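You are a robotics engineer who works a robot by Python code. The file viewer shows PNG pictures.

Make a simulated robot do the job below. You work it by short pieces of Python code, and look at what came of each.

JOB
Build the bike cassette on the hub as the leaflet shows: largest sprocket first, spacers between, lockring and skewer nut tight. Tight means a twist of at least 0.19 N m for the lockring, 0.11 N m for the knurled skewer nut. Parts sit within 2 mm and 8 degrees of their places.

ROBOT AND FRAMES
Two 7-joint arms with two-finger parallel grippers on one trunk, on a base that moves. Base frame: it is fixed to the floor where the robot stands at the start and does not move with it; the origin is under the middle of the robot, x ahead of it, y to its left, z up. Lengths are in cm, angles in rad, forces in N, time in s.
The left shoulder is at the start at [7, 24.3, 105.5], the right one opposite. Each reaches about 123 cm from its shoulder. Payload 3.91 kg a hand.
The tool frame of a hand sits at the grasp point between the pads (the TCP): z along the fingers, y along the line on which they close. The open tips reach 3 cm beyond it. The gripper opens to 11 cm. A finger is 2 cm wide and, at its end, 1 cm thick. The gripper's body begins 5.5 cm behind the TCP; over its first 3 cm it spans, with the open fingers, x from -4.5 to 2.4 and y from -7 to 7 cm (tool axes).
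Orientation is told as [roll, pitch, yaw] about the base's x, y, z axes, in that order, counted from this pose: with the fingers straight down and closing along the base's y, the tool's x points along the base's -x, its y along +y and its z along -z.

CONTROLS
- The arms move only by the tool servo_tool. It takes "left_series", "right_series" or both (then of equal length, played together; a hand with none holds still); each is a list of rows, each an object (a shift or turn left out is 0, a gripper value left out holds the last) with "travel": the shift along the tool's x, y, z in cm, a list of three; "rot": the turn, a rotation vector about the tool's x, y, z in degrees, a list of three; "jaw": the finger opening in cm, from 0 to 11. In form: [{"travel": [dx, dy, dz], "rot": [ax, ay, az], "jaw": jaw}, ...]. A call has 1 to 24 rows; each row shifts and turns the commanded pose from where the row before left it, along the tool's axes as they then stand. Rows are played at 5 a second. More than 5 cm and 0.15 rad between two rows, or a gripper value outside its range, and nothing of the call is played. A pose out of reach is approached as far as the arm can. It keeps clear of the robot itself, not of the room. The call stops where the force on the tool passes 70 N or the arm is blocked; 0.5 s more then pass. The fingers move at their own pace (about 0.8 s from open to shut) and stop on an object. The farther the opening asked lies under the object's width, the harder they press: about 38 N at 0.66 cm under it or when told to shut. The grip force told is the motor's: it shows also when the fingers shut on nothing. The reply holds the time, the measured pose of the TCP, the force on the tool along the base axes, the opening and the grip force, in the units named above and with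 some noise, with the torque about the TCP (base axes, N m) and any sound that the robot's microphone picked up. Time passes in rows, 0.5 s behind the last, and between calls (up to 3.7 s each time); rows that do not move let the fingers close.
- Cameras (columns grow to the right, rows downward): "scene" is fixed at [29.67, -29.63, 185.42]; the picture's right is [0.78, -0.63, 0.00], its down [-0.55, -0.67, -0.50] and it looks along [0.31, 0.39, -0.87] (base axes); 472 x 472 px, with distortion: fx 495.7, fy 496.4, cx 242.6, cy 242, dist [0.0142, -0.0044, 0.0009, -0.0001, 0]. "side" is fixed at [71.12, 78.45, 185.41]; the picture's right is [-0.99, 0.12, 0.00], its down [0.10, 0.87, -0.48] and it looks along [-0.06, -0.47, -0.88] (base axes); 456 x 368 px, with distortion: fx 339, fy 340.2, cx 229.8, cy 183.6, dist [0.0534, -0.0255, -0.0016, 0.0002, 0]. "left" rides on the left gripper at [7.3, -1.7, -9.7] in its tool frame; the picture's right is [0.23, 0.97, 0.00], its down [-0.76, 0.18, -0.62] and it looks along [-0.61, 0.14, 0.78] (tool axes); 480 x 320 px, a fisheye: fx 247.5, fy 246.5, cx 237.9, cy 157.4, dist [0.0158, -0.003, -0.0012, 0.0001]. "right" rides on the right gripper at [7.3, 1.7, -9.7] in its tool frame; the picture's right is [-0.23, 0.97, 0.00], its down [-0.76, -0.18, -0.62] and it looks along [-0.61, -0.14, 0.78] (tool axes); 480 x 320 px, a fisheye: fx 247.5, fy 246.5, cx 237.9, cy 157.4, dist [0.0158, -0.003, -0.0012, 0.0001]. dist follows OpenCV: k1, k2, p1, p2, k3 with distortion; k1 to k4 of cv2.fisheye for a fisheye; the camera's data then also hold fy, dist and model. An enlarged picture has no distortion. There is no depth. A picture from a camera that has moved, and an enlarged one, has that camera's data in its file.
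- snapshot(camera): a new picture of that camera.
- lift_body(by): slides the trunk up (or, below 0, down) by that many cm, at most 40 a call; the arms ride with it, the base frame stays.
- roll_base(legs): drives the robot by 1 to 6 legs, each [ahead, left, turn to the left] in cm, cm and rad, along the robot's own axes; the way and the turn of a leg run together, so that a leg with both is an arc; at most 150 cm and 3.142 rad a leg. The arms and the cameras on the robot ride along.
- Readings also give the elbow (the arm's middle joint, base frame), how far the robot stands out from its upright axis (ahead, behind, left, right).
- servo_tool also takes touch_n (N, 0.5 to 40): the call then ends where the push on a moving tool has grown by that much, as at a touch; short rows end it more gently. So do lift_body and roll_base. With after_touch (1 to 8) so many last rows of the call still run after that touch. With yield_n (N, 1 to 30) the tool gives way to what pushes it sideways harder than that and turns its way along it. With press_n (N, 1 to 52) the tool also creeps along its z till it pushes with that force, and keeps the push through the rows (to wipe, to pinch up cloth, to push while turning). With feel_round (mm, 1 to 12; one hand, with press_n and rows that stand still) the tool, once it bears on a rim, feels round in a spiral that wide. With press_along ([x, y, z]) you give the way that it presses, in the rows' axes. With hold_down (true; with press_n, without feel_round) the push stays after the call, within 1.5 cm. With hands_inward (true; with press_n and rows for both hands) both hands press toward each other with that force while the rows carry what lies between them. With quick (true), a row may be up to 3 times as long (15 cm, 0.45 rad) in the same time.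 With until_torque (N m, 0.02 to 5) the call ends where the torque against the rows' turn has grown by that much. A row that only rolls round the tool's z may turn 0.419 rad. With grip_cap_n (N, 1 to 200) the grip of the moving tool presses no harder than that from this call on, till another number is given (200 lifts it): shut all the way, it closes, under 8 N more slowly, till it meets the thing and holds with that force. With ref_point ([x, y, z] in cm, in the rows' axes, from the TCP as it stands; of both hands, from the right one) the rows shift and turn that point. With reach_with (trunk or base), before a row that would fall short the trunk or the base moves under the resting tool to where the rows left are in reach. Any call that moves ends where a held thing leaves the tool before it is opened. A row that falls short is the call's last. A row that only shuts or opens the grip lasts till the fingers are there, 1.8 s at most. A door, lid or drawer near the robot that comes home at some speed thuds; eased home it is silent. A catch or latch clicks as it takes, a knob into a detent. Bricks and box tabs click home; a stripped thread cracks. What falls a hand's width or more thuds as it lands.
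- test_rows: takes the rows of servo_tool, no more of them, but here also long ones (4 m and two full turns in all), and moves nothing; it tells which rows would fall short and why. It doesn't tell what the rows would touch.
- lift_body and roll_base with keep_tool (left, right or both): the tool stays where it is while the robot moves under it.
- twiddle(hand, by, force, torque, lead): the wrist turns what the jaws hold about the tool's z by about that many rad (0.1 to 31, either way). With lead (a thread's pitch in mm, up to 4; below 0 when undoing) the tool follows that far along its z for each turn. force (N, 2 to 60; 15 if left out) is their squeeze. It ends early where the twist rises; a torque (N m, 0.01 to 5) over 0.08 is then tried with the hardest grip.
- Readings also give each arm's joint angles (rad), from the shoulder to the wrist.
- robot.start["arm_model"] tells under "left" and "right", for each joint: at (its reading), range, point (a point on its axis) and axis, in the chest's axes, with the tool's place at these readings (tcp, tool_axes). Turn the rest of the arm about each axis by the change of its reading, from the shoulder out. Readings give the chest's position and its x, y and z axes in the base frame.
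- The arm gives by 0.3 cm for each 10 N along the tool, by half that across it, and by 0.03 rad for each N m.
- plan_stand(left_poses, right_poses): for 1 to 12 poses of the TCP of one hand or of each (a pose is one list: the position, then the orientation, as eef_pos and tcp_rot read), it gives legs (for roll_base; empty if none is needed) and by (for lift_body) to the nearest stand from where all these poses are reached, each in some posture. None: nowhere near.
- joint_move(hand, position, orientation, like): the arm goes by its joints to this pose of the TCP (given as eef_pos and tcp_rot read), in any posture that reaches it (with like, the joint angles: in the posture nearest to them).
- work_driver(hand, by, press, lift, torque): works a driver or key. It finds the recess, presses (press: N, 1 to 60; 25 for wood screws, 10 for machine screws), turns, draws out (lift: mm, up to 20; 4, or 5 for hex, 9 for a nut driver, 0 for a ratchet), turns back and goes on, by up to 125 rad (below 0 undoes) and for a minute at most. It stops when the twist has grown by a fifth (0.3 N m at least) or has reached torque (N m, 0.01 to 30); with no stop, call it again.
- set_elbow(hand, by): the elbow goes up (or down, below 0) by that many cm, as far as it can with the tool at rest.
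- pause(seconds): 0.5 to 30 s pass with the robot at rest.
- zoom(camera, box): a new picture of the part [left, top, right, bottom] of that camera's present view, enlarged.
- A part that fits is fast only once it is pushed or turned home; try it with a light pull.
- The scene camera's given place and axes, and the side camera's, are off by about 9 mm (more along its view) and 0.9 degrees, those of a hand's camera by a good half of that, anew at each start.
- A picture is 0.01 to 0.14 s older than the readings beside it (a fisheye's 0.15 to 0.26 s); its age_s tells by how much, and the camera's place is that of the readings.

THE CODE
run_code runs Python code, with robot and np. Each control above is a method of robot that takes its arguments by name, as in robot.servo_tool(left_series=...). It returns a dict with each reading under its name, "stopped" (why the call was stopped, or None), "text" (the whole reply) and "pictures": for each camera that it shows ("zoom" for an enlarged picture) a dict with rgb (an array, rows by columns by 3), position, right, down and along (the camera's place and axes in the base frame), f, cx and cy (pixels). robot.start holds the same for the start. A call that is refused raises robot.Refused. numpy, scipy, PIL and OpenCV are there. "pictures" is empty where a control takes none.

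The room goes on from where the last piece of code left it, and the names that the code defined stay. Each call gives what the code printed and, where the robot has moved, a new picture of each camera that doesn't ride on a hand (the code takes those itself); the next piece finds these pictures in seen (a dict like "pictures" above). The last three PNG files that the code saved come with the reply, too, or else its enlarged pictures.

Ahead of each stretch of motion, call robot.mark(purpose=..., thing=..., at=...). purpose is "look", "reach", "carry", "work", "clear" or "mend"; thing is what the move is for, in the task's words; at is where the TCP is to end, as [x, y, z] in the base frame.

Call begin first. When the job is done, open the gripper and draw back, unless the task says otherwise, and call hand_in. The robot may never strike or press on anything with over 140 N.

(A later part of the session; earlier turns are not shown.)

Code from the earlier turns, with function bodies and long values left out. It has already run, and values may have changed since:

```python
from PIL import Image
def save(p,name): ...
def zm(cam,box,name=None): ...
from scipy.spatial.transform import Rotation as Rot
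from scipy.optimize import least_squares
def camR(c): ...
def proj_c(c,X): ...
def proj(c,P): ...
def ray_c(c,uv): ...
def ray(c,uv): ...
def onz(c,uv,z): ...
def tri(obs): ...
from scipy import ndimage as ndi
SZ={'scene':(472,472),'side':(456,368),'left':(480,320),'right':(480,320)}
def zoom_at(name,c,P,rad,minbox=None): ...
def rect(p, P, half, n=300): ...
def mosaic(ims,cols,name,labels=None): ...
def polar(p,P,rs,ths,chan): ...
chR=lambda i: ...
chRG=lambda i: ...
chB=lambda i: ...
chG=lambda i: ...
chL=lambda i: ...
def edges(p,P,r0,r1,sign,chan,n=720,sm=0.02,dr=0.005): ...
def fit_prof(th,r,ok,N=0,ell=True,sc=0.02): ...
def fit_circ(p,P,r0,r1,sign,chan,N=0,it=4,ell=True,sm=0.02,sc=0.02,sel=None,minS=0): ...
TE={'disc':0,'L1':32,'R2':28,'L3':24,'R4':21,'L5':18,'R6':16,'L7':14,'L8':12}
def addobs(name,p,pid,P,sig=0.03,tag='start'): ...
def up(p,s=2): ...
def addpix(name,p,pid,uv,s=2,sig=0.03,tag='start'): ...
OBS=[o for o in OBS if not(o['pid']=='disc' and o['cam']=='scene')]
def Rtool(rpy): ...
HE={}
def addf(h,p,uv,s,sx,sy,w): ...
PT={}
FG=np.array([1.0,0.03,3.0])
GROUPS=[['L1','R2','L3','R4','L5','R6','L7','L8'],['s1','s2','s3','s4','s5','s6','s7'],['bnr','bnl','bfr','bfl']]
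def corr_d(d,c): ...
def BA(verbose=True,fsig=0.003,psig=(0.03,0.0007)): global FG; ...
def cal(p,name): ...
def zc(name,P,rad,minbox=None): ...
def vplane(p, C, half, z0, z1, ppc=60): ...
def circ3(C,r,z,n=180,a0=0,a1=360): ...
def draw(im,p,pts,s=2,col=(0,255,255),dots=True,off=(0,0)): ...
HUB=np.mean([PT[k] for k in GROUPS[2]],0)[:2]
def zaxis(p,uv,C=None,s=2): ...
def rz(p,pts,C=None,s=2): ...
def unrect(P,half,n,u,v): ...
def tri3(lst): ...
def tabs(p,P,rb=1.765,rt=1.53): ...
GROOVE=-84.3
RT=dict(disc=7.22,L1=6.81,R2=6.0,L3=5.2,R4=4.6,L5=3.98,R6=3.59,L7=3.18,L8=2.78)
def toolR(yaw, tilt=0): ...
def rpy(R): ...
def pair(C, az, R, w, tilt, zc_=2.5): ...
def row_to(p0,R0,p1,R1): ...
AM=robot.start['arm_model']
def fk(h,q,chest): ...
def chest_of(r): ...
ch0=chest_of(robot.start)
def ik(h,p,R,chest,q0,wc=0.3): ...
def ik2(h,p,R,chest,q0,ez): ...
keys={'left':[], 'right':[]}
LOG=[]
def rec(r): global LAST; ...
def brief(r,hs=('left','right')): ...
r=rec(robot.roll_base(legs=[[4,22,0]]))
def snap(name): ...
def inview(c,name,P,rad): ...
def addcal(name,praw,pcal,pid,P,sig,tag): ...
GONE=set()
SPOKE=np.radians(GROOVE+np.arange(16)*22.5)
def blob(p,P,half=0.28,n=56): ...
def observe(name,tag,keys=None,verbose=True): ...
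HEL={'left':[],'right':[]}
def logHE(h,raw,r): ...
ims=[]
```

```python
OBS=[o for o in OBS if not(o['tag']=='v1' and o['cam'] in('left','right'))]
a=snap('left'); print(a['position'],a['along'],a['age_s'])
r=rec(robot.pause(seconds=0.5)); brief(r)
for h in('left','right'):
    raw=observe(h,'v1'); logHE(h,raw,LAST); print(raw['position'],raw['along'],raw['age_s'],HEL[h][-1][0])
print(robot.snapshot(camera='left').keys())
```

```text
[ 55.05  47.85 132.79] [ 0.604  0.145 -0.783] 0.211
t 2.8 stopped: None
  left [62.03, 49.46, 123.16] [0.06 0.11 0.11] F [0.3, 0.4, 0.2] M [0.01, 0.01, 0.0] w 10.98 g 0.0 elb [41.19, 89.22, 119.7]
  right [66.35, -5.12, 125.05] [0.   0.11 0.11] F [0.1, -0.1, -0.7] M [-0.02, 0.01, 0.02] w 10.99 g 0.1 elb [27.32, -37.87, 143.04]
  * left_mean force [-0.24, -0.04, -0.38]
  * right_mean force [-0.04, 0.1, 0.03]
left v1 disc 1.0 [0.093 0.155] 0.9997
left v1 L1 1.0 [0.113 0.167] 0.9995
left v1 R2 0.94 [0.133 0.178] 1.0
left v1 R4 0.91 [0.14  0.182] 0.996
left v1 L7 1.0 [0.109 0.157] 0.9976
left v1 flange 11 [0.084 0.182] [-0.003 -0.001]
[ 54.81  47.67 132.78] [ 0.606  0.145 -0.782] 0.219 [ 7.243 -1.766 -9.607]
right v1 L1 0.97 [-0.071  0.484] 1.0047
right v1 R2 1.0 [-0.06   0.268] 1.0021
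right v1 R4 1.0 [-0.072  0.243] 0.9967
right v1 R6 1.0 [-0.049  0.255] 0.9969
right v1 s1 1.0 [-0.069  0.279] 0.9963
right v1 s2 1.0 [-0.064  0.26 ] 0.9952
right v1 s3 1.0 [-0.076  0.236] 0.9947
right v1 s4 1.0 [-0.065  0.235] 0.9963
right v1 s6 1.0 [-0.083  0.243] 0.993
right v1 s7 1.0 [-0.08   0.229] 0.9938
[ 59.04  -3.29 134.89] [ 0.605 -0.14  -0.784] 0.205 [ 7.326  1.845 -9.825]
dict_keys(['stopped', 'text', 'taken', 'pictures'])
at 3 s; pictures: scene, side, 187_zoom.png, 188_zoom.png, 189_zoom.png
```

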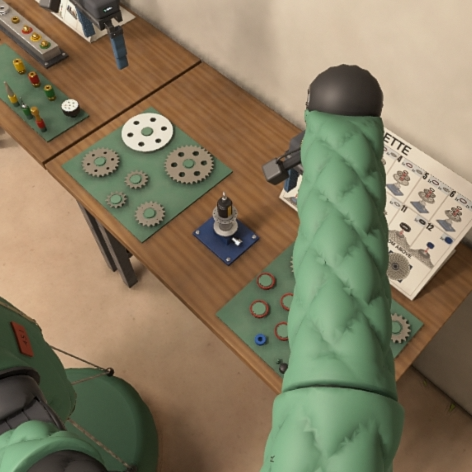

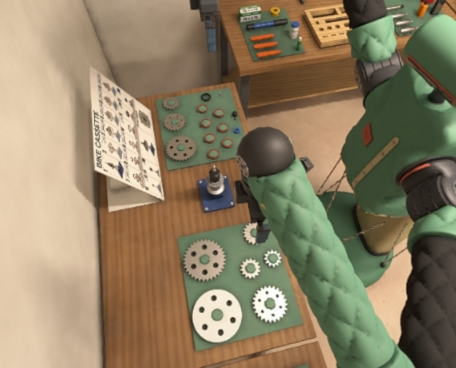

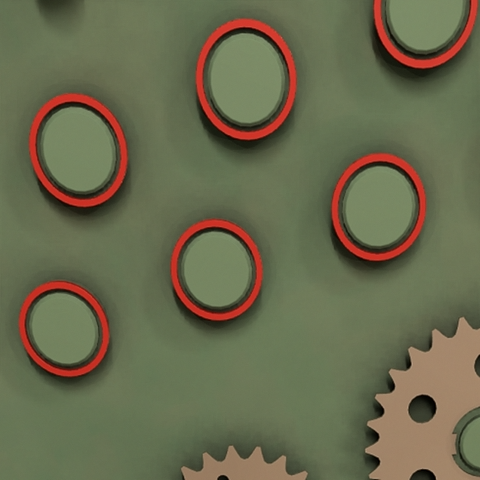

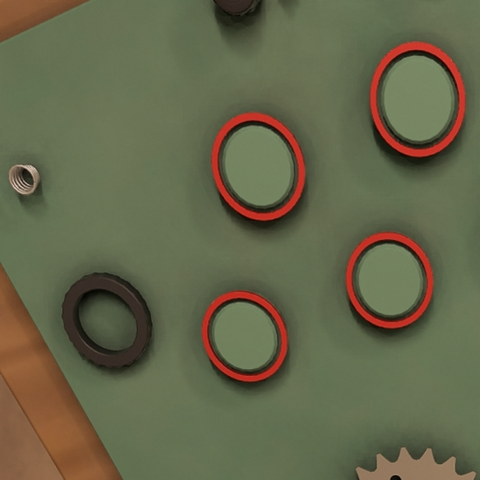

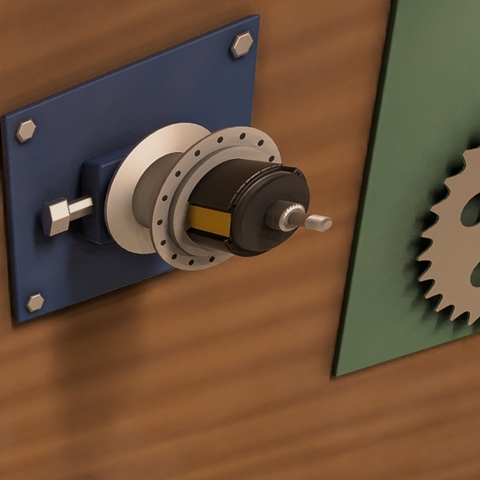

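```python
robot.mark(purpose='reach',thing='trunk height for the white disc',at=[62,49.5,123.1])
r=rec(robot.lift_body(by=18,keep_tool='both')); print(r['text'])
for h in('left','right'):
    raw=observe(h,'v2',verbose=False); logHE(h,raw,LAST)
ch=chest_of(LAST)
q0=np.array(LAST['right_joint angles'])
for tgt in([68,22,116],[66,15,120]):
    q1,e,m=ik2('right',np.array(tgt,float),toolR(90,10),ch,[1.5,0,-1.6,1.5,1.5,-1.3,0],134); print(tgt,q1,e,m)
    for s in np.linspace(0,1,9):
        p,R,pts=fk('right',q0+(q1-q0)*s,ch); print('  ',p,R[:,2],pts[3],pts[5])
```

```text
time: 6.0
left_eef_pos: [62.1, 49.54, 123.08]
left_tcp_rot: [-0.001, 0.002, 0.002]
left_wrist_force: [-0.3, -0.3, 0.2]
left_moment: [0.01, 0.01, 0.0]
left_width: 10.98
left_grip_force: 0.0
left_joint angles: [1.772, 1.079, -1.377, 2.204, 1.868, -1.805, 1.169]
left_elbow: [38.88, 92.33, 129.77]
right_eef_pos: [66.33, -4.96, 125.08]
right_tcp_rot: [-0.001, 0.002, 0.002]
right_wrist_force: [0.0, 1.4, 0.2]
right_moment: [0.05, 0.03, 0.01]
right_width: 10.99
right_grip_force: 0.1
right_joint angles: [-0.466, 2.328, 0.644, 2.101, -0.972, 1.279, -2.285]
right_elbow: [31.2, -40.14, 156.82]
trunk travel left (down, up): [-68.0, 26.0]
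robot x, y, heading: [3.94, 22.08, 0.0]
stands out: [68.7, 27.0, 78.7, 71.8]
chest position: [5.0, 22.23, 123.29]
chest axes: [[1.0, 0.0021, -0.0075], [-0.0021, 1.0, -0.0004], [0.0075, 0.0004, 1.0]]
[68, 22, 116] [ 1.806  0.613 -1.615  2.026  1.812 -1.397 -0.162] 4.732866244072052e-12 0.4874074109598916
   [ 65.597  -5.163 125.507] [ 0.007 -0.001 -1.   ] [ 31.423 -39.774 156.659] [ 65.471  -5.148 144.51 ]
   [ 65.605 -10.492 130.602] [ 0.191  0.543 -0.818] [ 20.042 -47.654 151.31 ] [ 61.973 -20.804 146.145]
   [ 67.892 -16.681 135.907] [ 0.493  0.797 -0.35 ] [ 13.255 -53.135 141.364] [ 58.533 -31.822 142.56 ]
   [ 72.118 -23.18  137.339] [0.726 0.684 0.076] [ 12.716 -55.854 129.735] [ 58.328 -36.174 135.902]
   [ 78.414 -24.286 133.264] [0.865 0.469 0.178] [ 18.393 -55.661 119.794] [ 61.975 -33.2   129.888]
   [ 84.396 -15.372 126.874] [ 0.897  0.441 -0.029] [ 28.582 -52.627 114.429] [ 67.347 -23.747 127.424]
   [ 84.989   0.877 121.681] [ 0.728  0.571 -0.38 ] [ 40.402 -47.033 115.271] [ 71.159  -9.969 128.906]
   [ 78.155  15.698 118.022] [ 0.364  0.553 -0.75 ] [ 50.612 -39.316 122.313] [ 71.244   5.192 132.268]
   [ 68.  22. 116.] [ 0.     0.174 -0.985] [ 56.467 -30.009 134.   ] [ 67.997  18.696 134.713]
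[66, 15, 120] [ 1.825  0.751 -1.548  2.096  1.867 -1.475 -0.212] 1.080636232237951e-13 0.4173303483379951
   [ 65.597  -5.163 125.507] [ 0.007 -0.001 -1.   ] [ 31.423 -39.774 156.659] [ 65.471  -5.148 144.51 ]
   [ 65.33   -9.528 131.099] [ 0.193  0.539 -0.82 ] [ 20.109 -47.13  152.128] [ 61.666 -19.757 146.688]
   [ 67.28  -15.268 137.403] [ 0.497  0.791 -0.357] [ 12.971 -52.471 143.175] [ 57.838 -30.297 144.191]
   [ 70.832 -22.267 140.074] [0.736 0.673 0.069] [ 11.586 -55.489 132.405] [ 56.841 -35.058 138.76 ]
   [ 76.165 -25.054 136.85 ] [0.881 0.44  0.173] [ 16.062 -56.035 122.877] [ 59.42  -33.417 133.566]
   [ 81.466 -18.614 130.496] [ 0.922  0.386 -0.04 ] [ 25.004 -54.13  117.307] [ 63.956 -25.955 131.26 ]
   [ 82.174  -4.695 124.922] [ 0.764  0.507 -0.399] [ 35.901 -49.956 117.37 ] [ 67.651 -14.332 132.492]
   [ 75.938   8.798 121.298] [ 0.398  0.511 -0.762] [ 45.799 -43.827 123.322] [ 68.376  -0.92  135.771]
   [ 66.  15. 120.] [ 0.     0.174 -0.985] [ 52.039 -36.144 134.   ] [ 65.997  11.696 138.713]
at 6 s; pictures: scene, side, 213_zoom.png, 214_zoom.png, 215_zoom.png
```

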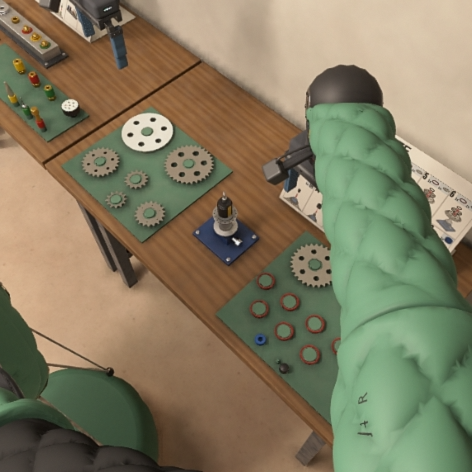

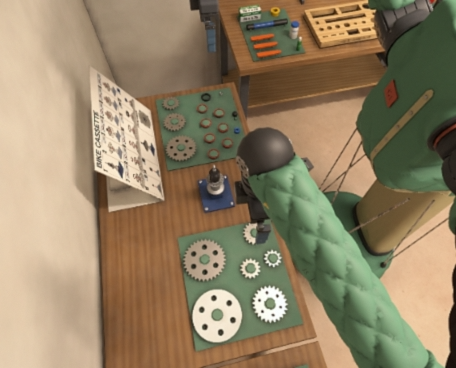

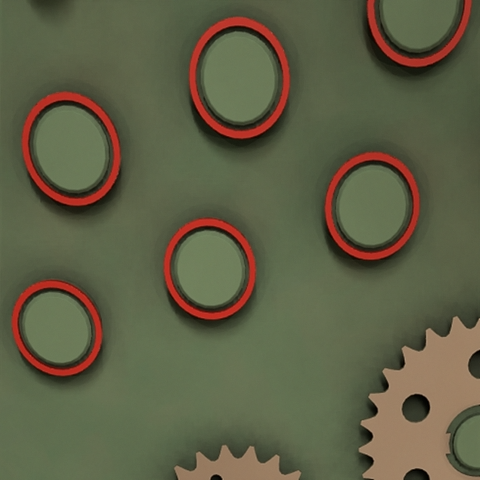

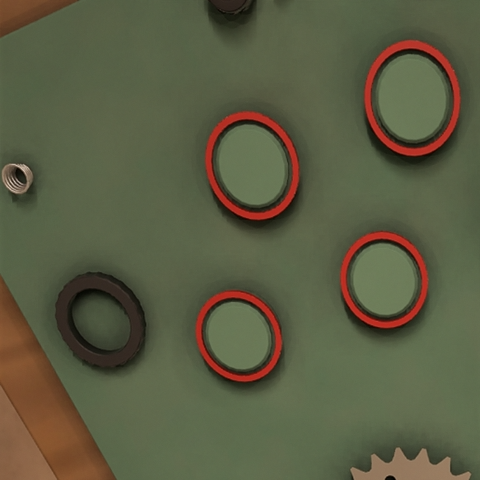

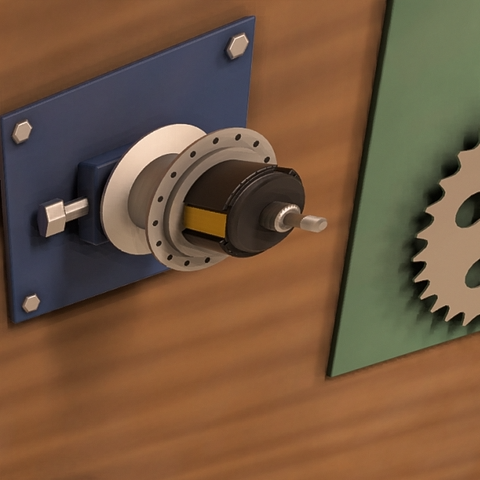

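```python
tgt=np.array([68.,18,116]); q1,e,m=ik2('right',tgt,toolR(90,10),ch,[1.5,0,-1.6,1.5,1.5,-1.3,0],134)
robot.mark(purpose='reach',thing='white disc (right hand)',at=list(tgt))
try:
    r=rec(robot.joint_move(hand='right',position=list(tgt),orientation=list(rpy(toolR(90,10))),like=list(q1))); print(r['text'])
except robot.Refused as ex: print('refused',ex)
Image.fromarray(up(snap('right'))).save('a.png')
```

```text
time: 15.7
left_eef_pos: [62.1, 49.57, 123.07]
left_tcp_rot: [-0.001, 0.002, 0.002]
left_wrist_force: [-0.6, 0.1, -0.3]
left_moment: [-0.02, 0.0, 0.01]
left_width: 10.98
left_grip_force: 0.0
left_joint angles: [1.761, 1.08, -1.37, 2.21, 1.862, -1.805, 1.175]
left_elbow: [39.0, 92.42, 130.0]
right_eef_pos: [68.0, 18.04, 115.94]
right_tcp_rot: [0.001, -0.179, 1.567]
right_wrist_force: [-0.1, -0.4, 0.3]
right_moment: [0.01, -0.01, 0.01]
right_width: 10.99
right_grip_force: 0.0
right_joint angles: [1.777, 0.698, -1.574, 2.077, 1.798, -1.428, -0.185]
right_elbow: [54.0, -34.12, 132.76]
trunk travel left (down, up): [-68.0, 26.0]
robot x, y, heading: [3.94, 22.08, 0.0]
stands out: [71.0, 27.0, 78.8, 63.8]
chest position: [5.02, 22.34, 123.68]
chest axes: [[1.0, 0.0021, -0.0088], [-0.0021, 1.0, -0.0014], [0.0088, 0.0014, 1.0]]
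at 16 s; pictures: scene, side, a.png
```

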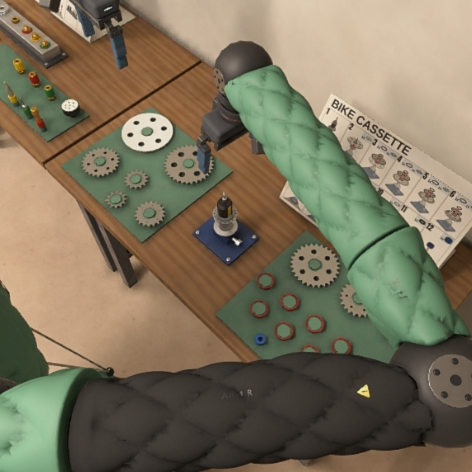

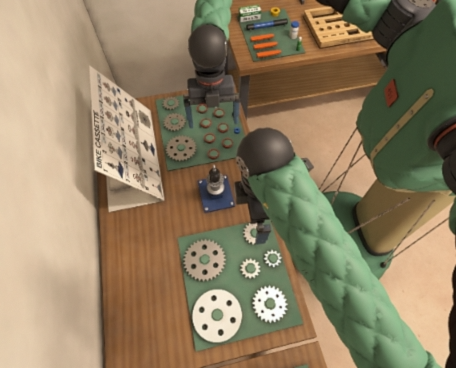

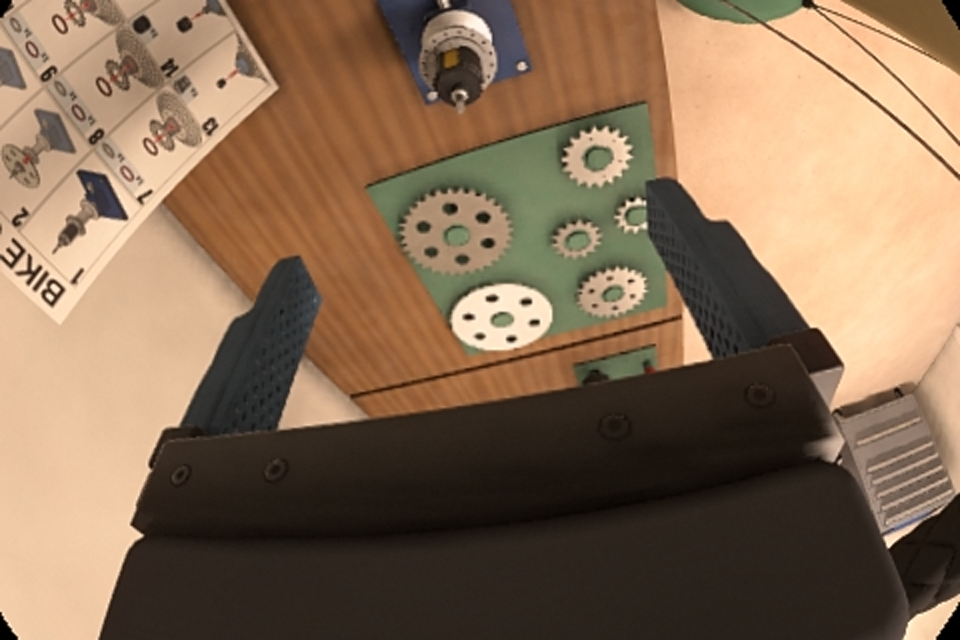

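```python
raw=observe('right','v3'); logHE('right',raw,LAST)
raw=observe('left','v3',verbose=False); logHE('left',raw,LAST)
for h in HEL:
    print(h,np.array([a for a,b in HEL[h]]), np.array([Rot.from_matrix(b@HEL[h][0][1].T).as_rotvec() for a,b in HEL[h]])*1000)
    HE[h]=(np.mean([a for a,b in HEL[h]],0),Rot.from_matrix([b for a,b in HEL[h]]).mean().as_matrix())
print('picture poses'); s=BA(psig=(0.08,0.0015))
RD={'start':robot.start,'v1':LOG[1],'v2':LOG[2],'v3':LOG[3]}
def campose(h,p,Rt): return p+Rt@HE[h][0], HE[h][1]@Rt.T
for o in OBS:
    if o['cam'] in HE:
        r=RD[o['tag']]; o['pos'],o['R']=campose(o['cam'],np.array(r[o['cam']+'_eef_pos']),Rtool(r[o['cam']+'_tcp_rot']))
print('reading poses'); s=BA(psig=(0.08,0.0015))
```

```text
right v3 disc 0.9 [-0.151  0.167] 1.0004
right v3 L1 1.0 [-0.155  0.14 ] 1.0005
right v3 L3 0.98 [-0.211  0.275] 1.0027
right v3 L5 1.0 [-0.221  0.174] 1.005
right v3 L7 1.0 [-0.191  0.196] 1.001
left [[ 7.288 -1.797 -9.795]
 [ 7.184 -1.718 -9.654]
 [ 7.243 -1.766 -9.607]
 [ 7.283 -1.805 -9.714]
 [ 7.283 -1.805 -9.724]] [[ 0.     0.     0.   ]
 [ 1.116 -0.295  0.23 ]
 [ 2.121  1.001  0.632]
 [ 1.098  1.186 -0.074]
 [ 1.034  1.401  0.116]]
right [[ 7.172  1.823 -9.712]
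 [ 7.356  1.805 -9.707]
 [ 7.326  1.845 -9.825]
 [ 7.246  1.525 -9.637]
 [ 7.296  1.756 -9.702]] [[ 0.     0.     0.   ]
 [ 2.304 -1.689  1.013]
 [ 1.051 -2.083 -1.335]
 [ 1.212 -0.605 -0.582]
 [ 1.511 -1.593 -1.641]]
picture poses
cost 20.00407401131229 n 122 FG [0.979 0.051 2.998]
scene [0.602 0.684 0.289] [0.729 0.787 0.222] f 0.0000 | sd [0.205 0.222 0.352] [0.111 0.1   0.07 ] rms 0.009
side [-0.368 -0.446 -0.21 ] [0.721 0.431 0.357] f -0.0004 | sd [0.208 0.176 0.341] [0.084 0.106 0.085] rms 0.009
left [ 0.541 -0.344  1.049] [ 0.104 -0.268  0.015] f 0.0005 | sd [0.023 0.038 0.098] [0.11  0.075 0.063] rms 0.010
right [ 0.056 -0.026 -0.649] [-0.719  0.054  0.393] f -0.0001 | sd [0.028 0.039 0.114] [0.098 0.086 0.061] rms 0.024
L1 [75.014 45.385 79.544] [0.088 0.06  0.134] max 0.047
L3 [56.846 61.155 79.55 ] [0.091 0.083 0.136] max 0.007
L5 [57.594 38.615 79.554] [0.078 0.054 0.133] max 0.014
L7 [60.982 50.006 79.546] [0.083 0.063 0.134] max 0.005
L8 [53.364 47.741 79.552] [0.083 0.066 0.134] max 0.009
R2 [79.948  1.149 79.549] [0.089 0.055 0.133] max 0.009
R4 [ 81.735 -11.745  79.549] [0.096 0.068 0.135] max 0.017
R6 [ 82.743 -21.693  79.548] [0.103 0.083 0.135] max 0.008
bfl [72.79  27.587 79.221] [0.086 0.054 0.135] max 0.019
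bfr [73.898 16.618 79.22 ] [0.084 0.051 0.134] max 0.039
bnl [63.806 26.68  79.226] [0.079 0.05  0.134] max 0.016
bnr [64.898 15.716 79.226] [0.079 0.049 0.134] max 0.045
disc [72.819 62.256 79.569] [0.096 0.086 0.147] max 0.014
flange [68.845 21.65  88.489] [0.07  0.043 0.12 ] max 0.005
s1 [67.941  5.48  79.651] [0.08  0.047 0.13 ] max 0.013
s2 [68.706 -2.078 79.655] [0.082 0.052 0.13 ] max 0.015
s3 [69.46  -9.644 79.654] [0.086 0.06  0.13 ] max 0.013
s4 [ 70.213 -17.208  79.652] [0.091 0.07  0.131] max 0.012
s5 [62.154  1.082 79.657] [0.079 0.052 0.13 ] max 0.011
s6 [62.911 -6.482 79.657] [0.082 0.056 0.13 ] max 0.013
s7 [ 63.668 -14.044  79.656] [0.086 0.064 0.13 ] max 0.007
tip [68.854 21.657 96.958] [0.072 0.048 0.123] max 0.127
('left', 'start') [-0.001  0.053  0.012] [-0.029 -0.057  0.029]
('left', 'v1') [-0.036 -0.053  0.039] [-0.069  0.036 -0.031]
('left', 'v2') [ 0.006 -0.019 -0.072] [0.044 0.029 0.004]
('left', 'v3') [-0.016  0.026 -0.004] [0.024 0.01  0.021]
('right', 'start') [-0.016  0.     0.058] [0.1   0.008 0.003]
('right', 'v1') [ 0.011 -0.094 -0.033] [-0.079 -0.013 -0.046]
('right', 'v2') [0.002 0.102 0.018] [ 0.043 -0.017 -0.022]
('right', 'v3') [ 0.047 -0.003 -0.019] [ 0.    -0.069  0.026]
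reading poses
cost 17.78836229770876 n 122 FG [0.978 0.048 2.998]
scene [0.564 0.68  0.265] [0.729 0.809 0.215] f 0.0001 | sd [0.205 0.221 0.351] [0.11 0.1  0.07] rms 0.009
side [-0.327 -0.462 -0.243] [0.687 0.399 0.371] f -0.0002 | sd [0.208 0.176 0.339] [0.084 0.105 0.084] rms 0.009
left [ 0.54  -0.349  1.058] [ 0.088 -0.262  0.019] f 0.0007 | sd [0.023 0.038 0.098] [0.109 0.075 0.063] rms 0.010
right [ 0.059 -0.03  -0.643] [-0.73   0.041  0.409] f -0.0004 | sd [0.027 0.038 0.113] [0.098 0.084 0.06 ] rms 0.025
L1 [75.052 45.428 79.486] [0.087 0.059 0.134] max 0.021
L3 [56.869 61.206 79.488] [0.09  0.083 0.137] max 0.006
L5 [57.618 38.652 79.494] [0.077 0.053 0.133] max 0.016
L7 [61.006 50.052 79.486] [0.082 0.063 0.134] max 0.004
L8 [53.385 47.785 79.491] [0.082 0.065 0.134] max 0.009
R2 [79.992  1.164 79.493] [0.088 0.053 0.133] max 0.012
R4 [ 81.783 -11.739  79.488] [0.096 0.066 0.135] max 0.015
R6 [ 82.792 -21.698  79.487] [0.102 0.081 0.135] max 0.009
bfl [72.827 27.619 79.163] [0.086 0.053 0.135] max 0.020
bfr [73.936 16.644 79.162] [0.084 0.049 0.135] max 0.047
bnl [63.835 26.712 79.168] [0.078 0.049 0.134] max 0.016
bnr [64.928 15.742 79.168] [0.078 0.048 0.134] max 0.045
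disc [72.854 62.315 79.511] [0.095 0.085 0.147] max 0.012
flange [68.875 21.676 88.45 ] [0.069 0.042 0.119] max 0.005
s1 [67.976  5.501 79.586] [0.079 0.045 0.13 ] max 0.012
s2 [68.741 -2.064 79.588] [0.082 0.05  0.13 ] max 0.016
s3 [69.496 -9.636 79.587] [0.086 0.058 0.13 ] max 0.011
s4 [ 70.25  -17.208  79.583] [0.091 0.068 0.131] max 0.014
s5 [62.184  1.098 79.589] [0.079 0.05  0.13 ] max 0.008
s6 [62.941 -6.471 79.589] [0.081 0.053 0.13 ] max 0.009
s7 [ 63.699 -14.04   79.587] [0.086 0.062 0.13 ] max 0.007
tip [68.874 21.685 96.922] [0.071 0.047 0.123] max 0.136
('left', 'start') [-0.045  0.066  0.066] [-0.014 -0.019  0.045]
('left', 'v1') [ 0.008 -0.033 -0.029] [-0.055 -0.002 -0.008]
('left', 'v2') [-0.002 -0.022 -0.063] [ 0.042  0.033 -0.014]
('left', 'v3') [-0.026  0.021  0.014] [0.006 0.01  0.003]
('right', 'start') [0.011 0.04  0.019] [0.076 0.008 0.001]
('right', 'v1') [-0.024  0.     0.061] [ 0.002 -0.018 -0.029]
('right', 'v2') [ 0.033 -0.053 -0.041] [-0.03  -0.016 -0.037]
('right', 'v3') [ 0.042 -0.007 -0.022] [ 0.001 -0.049  0.02 ]
at 16 s; pictures: 236_zoom.png, 237_zoom.png, 238_zoom.png
```

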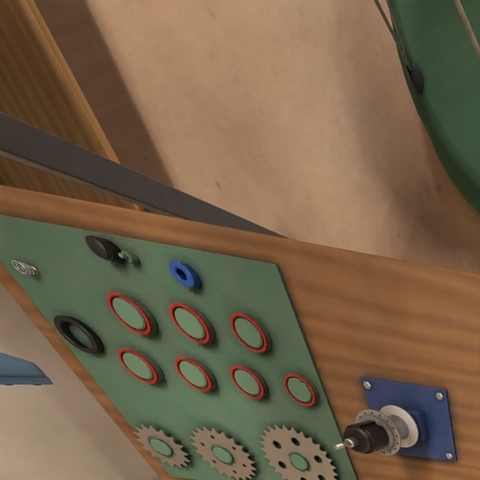

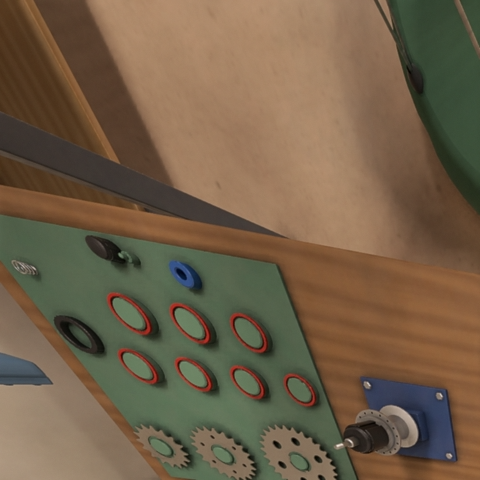

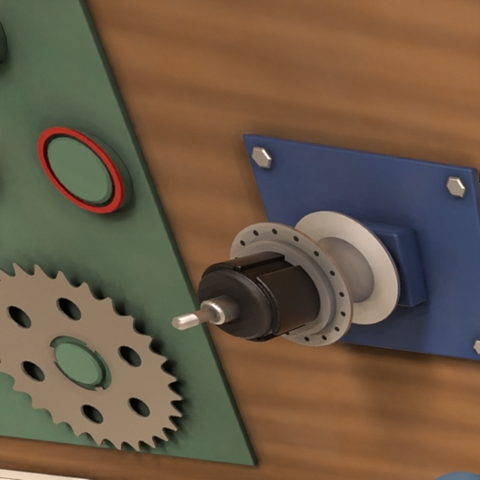

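```python
from scipy.spatial.transform import Slerp
HS=('left','right')
def readpose(r,h): return [np.array(r[h+'_eef_pos'],float),Rtool(r[h+'_tcp_rot'])]
CMD={'left':readpose(LAST,'left'),'right':[tgt.copy(),toolR(90,10)]}
JAW={'left':11.0,'right':11.0}
def rounded(pts,rad):
    pts=[np.array(p,float) for p in pts]; out=[pts[0]]; mark=[0]
    for i in range(1,len(pts)-1):
        a,b,c=pts[i-1:i+2]; la=np.linalg.norm(b-a); lb=np.linalg.norm(c-b); rr=rad[i-1] if hasattr(rad,'__len__') else rad
        ra=min(rr,la*(0.98 if i==1 else 0.5)); rb=min(rr,lb*(0.98 if i==len(pts)-2 else 0.5))
        p0=b+(a-b)/max(la,1e-9)*ra; p2=b+(c-b)/max(lb,1e-9)*rb
        for j,t in enumerate(np.linspace(0,1,13)):
            out.append((1-t)**2*p0+2*t*(1-t)*b+t*t*p2)
            if j==6: mark.append(len(out)-1)
    out.append(pts[-1]); mark.append(len(out)-1); out=np.array(out)
    s=np.r_[0,np.cumsum(np.linalg.norm(np.diff(out,axis=0),axis=1)+1e-9)]
    return out,s,s[mark]
def prof(n,e=0.3):
    t=(np.arange(400)+.5)/400; v=np.minimum(1,np.minimum(t,1-t)/e); v=np.sin(v*np.pi/2)**1.5
    s=np.r_[0,np.cumsum(v)]; s/=s[-1]; return np.interp(np.arange(1,n+1)/n,np.linspace(0,1,401),s)
def sm01(u,a,b): x=np.clip((u-a)/max(b-a,1e-9),0,1); return 0.5*x+0.5*x*x*(3-2*x)
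def mkpath(p0,R0,via,R1=None,rad=4,rs=(0,1),j0=None,j1=None,js=(0,1)):
    out,s,mk=rounded([p0]+list(via),rad); R1=R0 if R1 is None else R1
    rv=Rot.from_matrix(R1@R0.T).as_rotvec()
    def f(u):
        p=np.array([np.interp(u*s[-1],s,out[:,i]) for i in range(3)])
        j=None if j1 is None else j0+(j1-j0)*float(np.clip((u-js[0])/max(js[1]-js[0],1e-9),0,1))
        return p,Rot.from_rotvec(rv*sm01(u,*rs)).as_matrix()@R0,j
    return f
def path(h,via,R1=None,jaw=None,**k): return mkpath(*CMD[h],via,R1,j0=JAW[h],j1=jaw,**k)
def sample(fs,v=20,w=0.135,nmin=3,e=0.3):
    for n in range(nmin,200):
        us=prof(n,e); seq={h:[f(u) for u in us] for h,f in fs.items()}; ok=True
        for h in fs:
            p,R,_=fs[h](0)
            for q,Q,j in seq[h]:
                if np.linalg.norm(q-p)>min(4.9,v*0.2) or Rot.from_matrix(R.T@Q).magnitude()>w: ok=False
                p,R=q,Q
        if ok: return seq
def torows(h,seq,start=None):
    p,R=start or CMD[h]; rows=[]; jl=JAW[h]
    for q,Q,j in seq:
        d=row_to(p,R,q,Q); d={k:[float(round(x,5)) for x in v] for k,v in d.items()}
        if j is not None and abs(j-jl)>1e-6: d['jaw']=float(round(min(11,max(0,j)),3)); jl=j
        rows.append(d); p,R=q,Q
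    return rows
def test(seq):
    st={h:tuple(CMD[h]) for h in seq}; n=len(next(iter(seq.values()))); idx=sorted(set(np.linspace(0,n-1,min(n,24)).round().astype(int)))
    return robot.test_rows(**{h+'_series':torows(h,[seq[h][i] for i in idx]) for h in seq})['text']
def play(seq,show=True,**kw):
    n=len(next(iter(seq.values()))); parts=int(np.ceil(n/24)); cut=np.linspace(0,n,parts+1).round().astype(int)
    for a,b in zip(cut[:-1],cut[1:]):
        r=rec(robot.servo_tool(**{h+'_series':torows(h,seq[h][a:b]) for h in seq},**kw))
        for h in seq:
            js=[j for _,_,j in seq[h][a:b] if j is not None]
            if js: JAW[h]=js[-1]
            CMD[h]=[seq[h][b-1][0].copy(),seq[h][b-1][1].copy()]
        if r['stopped']:
            for h in seq: CMD[h]=readpose(r,h)
            break
    if show:
        brief(r,tuple(seq))
        for h in seq:
            p,R=readpose(r,h); print('  err',h,p-CMD[h][0],np.degrees(Rot.from_matrix(R@CMD[h][1].T).as_rotvec()),'n',n)
    return r
TILT=8; W2=4.6; ZC=2.6
cD=PT['disc']*[1,1,0]+[0,0,79.4]
pre=pair(cD+[0,0,5],95.7,6.844+0.6,W2,TILT,ZC)
seq=sample({'left':path('left',[pre['left'][0]+[0,0,10],pre['left'][0]],pre['left'][1],W2,rad=9,rs=(0,0.9),js=(0.2,0.7)),
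            'right':path('right',[pre['right'][0]+[-1,-12,24],pre['right'][0]+[0,0,9],pre['right'][0]],pre['right'][1],W2,rad=9,js=(0.2,0.7))})
print(len(seq['left']),test(seq))
for a,b in zip(seq['left'],seq['right']): print(a[0],b[0],a[2])
for nm,C,az,al,tl in[('R2',PT['R2'],80.7,5.0,8),('R2',PT['R2'],80.7,5.0,5),('hub',(*HUB,89),95.7,5.0,8)]:
    q=pair(C,az,al,W2,tl,ZC); s2={h:seq[h][3::4]+[(q[h][0]+[0,0,15],q[h][1],None),(*q[h],None)] for h in HS}; print(nm,tl,test(s2))
```

```text
21 every row is in reach
[ 62.14   49.657 122.964] [ 68.032  18.158 115.965] 11.0
[ 62.32   50.049 122.486] [ 68.175  18.871 115.809] 11.0
[ 62.68   50.833 121.529] [ 68.461  20.298 115.496] 11.0
[ 63.221  52.009 120.094] [ 68.89   22.438 115.027] 11.0
[ 63.91   53.507 118.265] [ 69.438  25.165 114.43 ] 11.0
[ 64.691  55.207 116.191] [ 70.058  28.258 113.752] 10.897270046521262
[ 65.499  56.965 114.046] [ 70.7    31.456 113.051] 10.067039358410415
[ 66.307  58.723 111.9  ] [ 71.332  34.643 112.287] 9.236456684578865
[ 67.115  60.482 109.754] [ 71.902  37.732 111.167] 8.405874010747315
[ 67.923  62.24  107.608] [ 72.388  40.658 109.642] 7.575291336915767
[ 68.732  63.998 105.462] [ 72.776  43.35  107.713] 6.744708663084216
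[ 69.537  65.752 103.311] [ 73.062  45.767 105.434] 5.9141259892526685
[ 70.284  67.375 101.043] [ 73.258  47.918 102.891] 5.083543315421118
[70.91  68.738 98.576] [ 73.418  49.841 100.169] 4.6
[71.398 69.799 95.937] [73.548 51.407 97.229] 4.6
[71.729 70.52  93.261] [73.642 52.537 94.211] 4.6
[71.907 70.907 90.836] [73.697 53.186 91.444] 4.6
[71.968 71.04  88.91 ] [73.72  53.462 89.229] 4.6
[71.981 71.068 87.622] [73.726 53.543 87.744] 4.6
[71.981 71.068 86.978] [73.728 53.562 87.   ] 4.6
[71.981 71.068 86.836] [73.728 53.562 86.836] 4.6
R2 8 every row is in reach
R2 5 every row is in reach
hub 8 every row is in reach
at 16 s; pictures: scene, side
```

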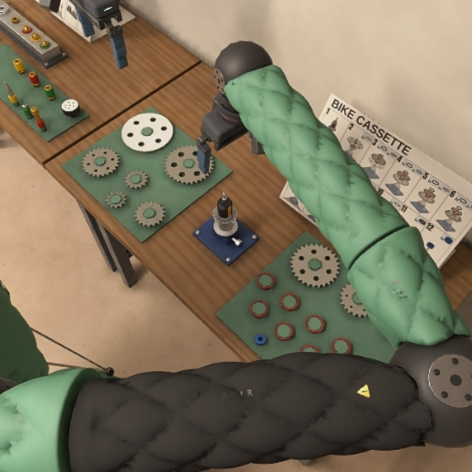

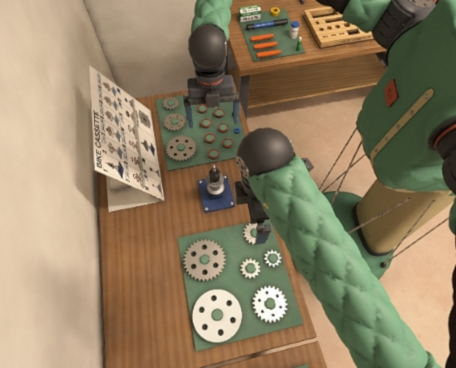

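```python
def mkpath(p0,R0,via,R1=None,rad=4,rs=(0,1),j0=None,j1=None,js=0.3):
    out,s,mk=rounded([p0]+list(via),rad); R1=R0 if R1 is None else R1
    rv=Rot.from_matrix(R1@R0.T).as_rotvec(); js=js[0] if hasattr(js,'__len__') else js
    def f(u):
        p=np.array([np.interp(u*s[-1],s,out[:,i]) for i in range(3)])
        return p,Rot.from_rotvec(rv*sm01(u,*rs)).as_matrix()@R0,(j1 if (j1 is not None and u>=js) else None)
    return f
seq=sample({'left':path('left',[pre['left'][0]+[0,0,10],pre['left'][0]],pre['left'][1],W2,rad=9,rs=(0,0.9)),
            'right':path('right',[pre['right'][0]+[-1,-12,24],pre['right'][0]+[0,0,9],pre['right'][0]],pre['right'][1],W2,rad=9)})
robot.mark(purpose='reach',thing='white disc',at=list(pre['left'][0]))
r=play(seq); print(r['left_joint angles'],r['right_joint angles'],r['chest position'])
def both(name='a.png',s=1.5): mosaic([up(snap(h),s) for h in HS],2,name)
both()
```

```text
t 21.0 stopped: None
  left [71.85, 70.93, 86.95] [  0.    -7.79 -84.17] F [-0.2, 0.1, 0.4] M [0.0, 0.01, -0.04] w 4.6 g 0.1 elb [28.46, 97.41, 118.37]
  right [73.66, 53.56, 86.8] [ 0.17 -7.96 95.34] F [0.3, 0.2, -0.6] M [-0.01, -0.02, -0.03] w 4.6 g 0.0 elb [64.92, 2.5, 117.94]
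  * left joints allow a turn about the tool's z of [2.094, -3.84]
  * right joints allow a turn about the tool's z of [3.142, -2.793]
  err left [-0.131 -0.138  0.114] [0.207 0.021 0.132] n 21
  err right [-0.068 -0.002 -0.036] [-0.052  0.166 -0.336] n 21
[1.293, 1.293, -1.567, 1.881, 1.515, -1.251, -0.892] [1.484, -0.014, -1.792, 1.445, 1.532, -1.201, -0.194] [5.15, 22.78, 123.44]
at 21 s; pictures: scene, side, a.png
```

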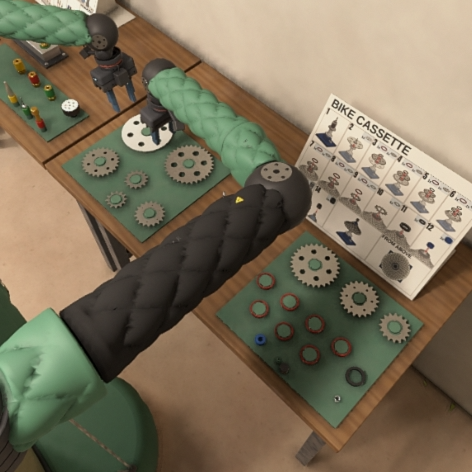

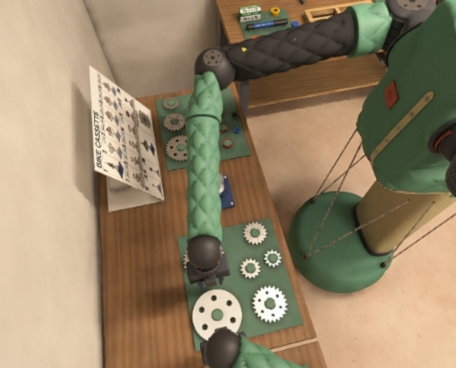

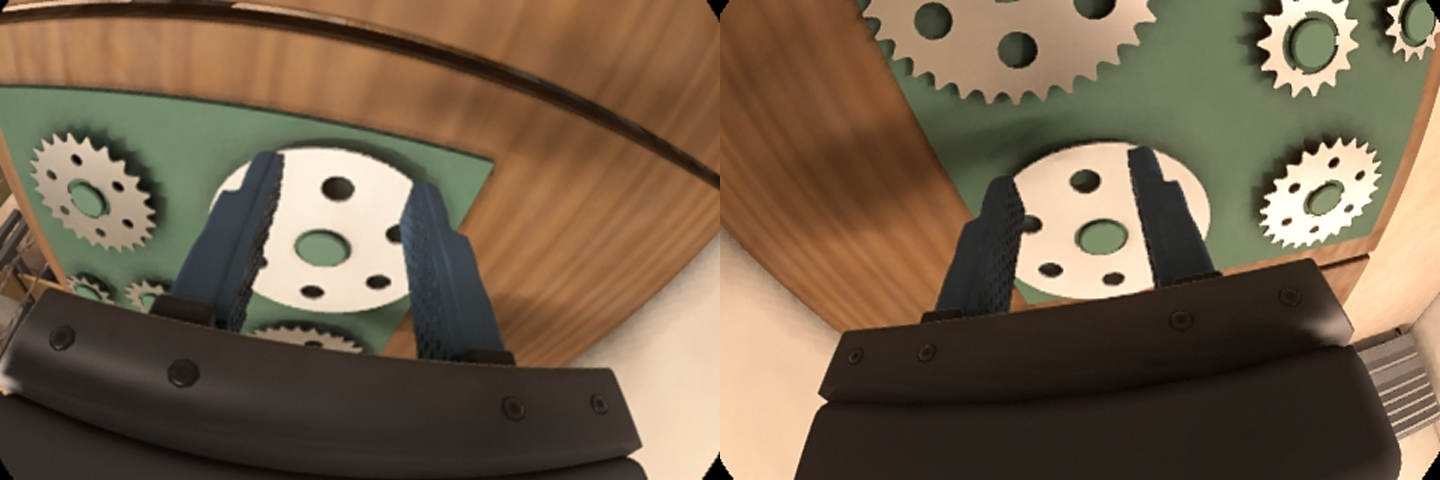

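```python
ims=[]
for h in HS:
    ims.append(up(zc(h,PT['disc'],2.6),1.3)); ims.append(up(zc(h,PT['L3'],5.6),1.3))
mosaic(ims,2,'a.png')
for h in HS:
    raw=snap(h); logHE(h,raw,LAST); print(HEL[h][-1][0])
F1={}
for h in HS:
    c=cal(snap(h),h); p,R=readpose(LAST,h)
    for sy in(-1,1):
        uv=proj(c,p+R@np.array([0,sy*2.35,3]))[0]; F1[h,sy]=robot.zoom(camera=h,box=[int(uv[0]-40),int(uv[1]-30),int(uv[0]+40),int(uv[1]+50)])['pictures']['zoom']
ims=[]
for (h,sy),z in F1.items():
    p,R=readpose(LAST,h); im=up(z,1.3); q=dict(z); q['position'],Rc=campose(h,p,R); q['right'],q['down'],q['along']=Rc
    draw(im,cal(q,h),np.array([p+R@np.array([sx*FG[0],sy*(2.3+FG[1]),FG[2]]) for sx in(-1,1)]),1.3,(255,0,0)); ims.append(np.clip(255*(im/255.)**0.7,0,255).astype(np.uint8))
mosaic(ims,2,'b.png')
```

```text
[ 7.426 -1.656 -9.777]
[ 7.19   1.665 -9.766]
at 21 s; pictures: a.png, b.png
```

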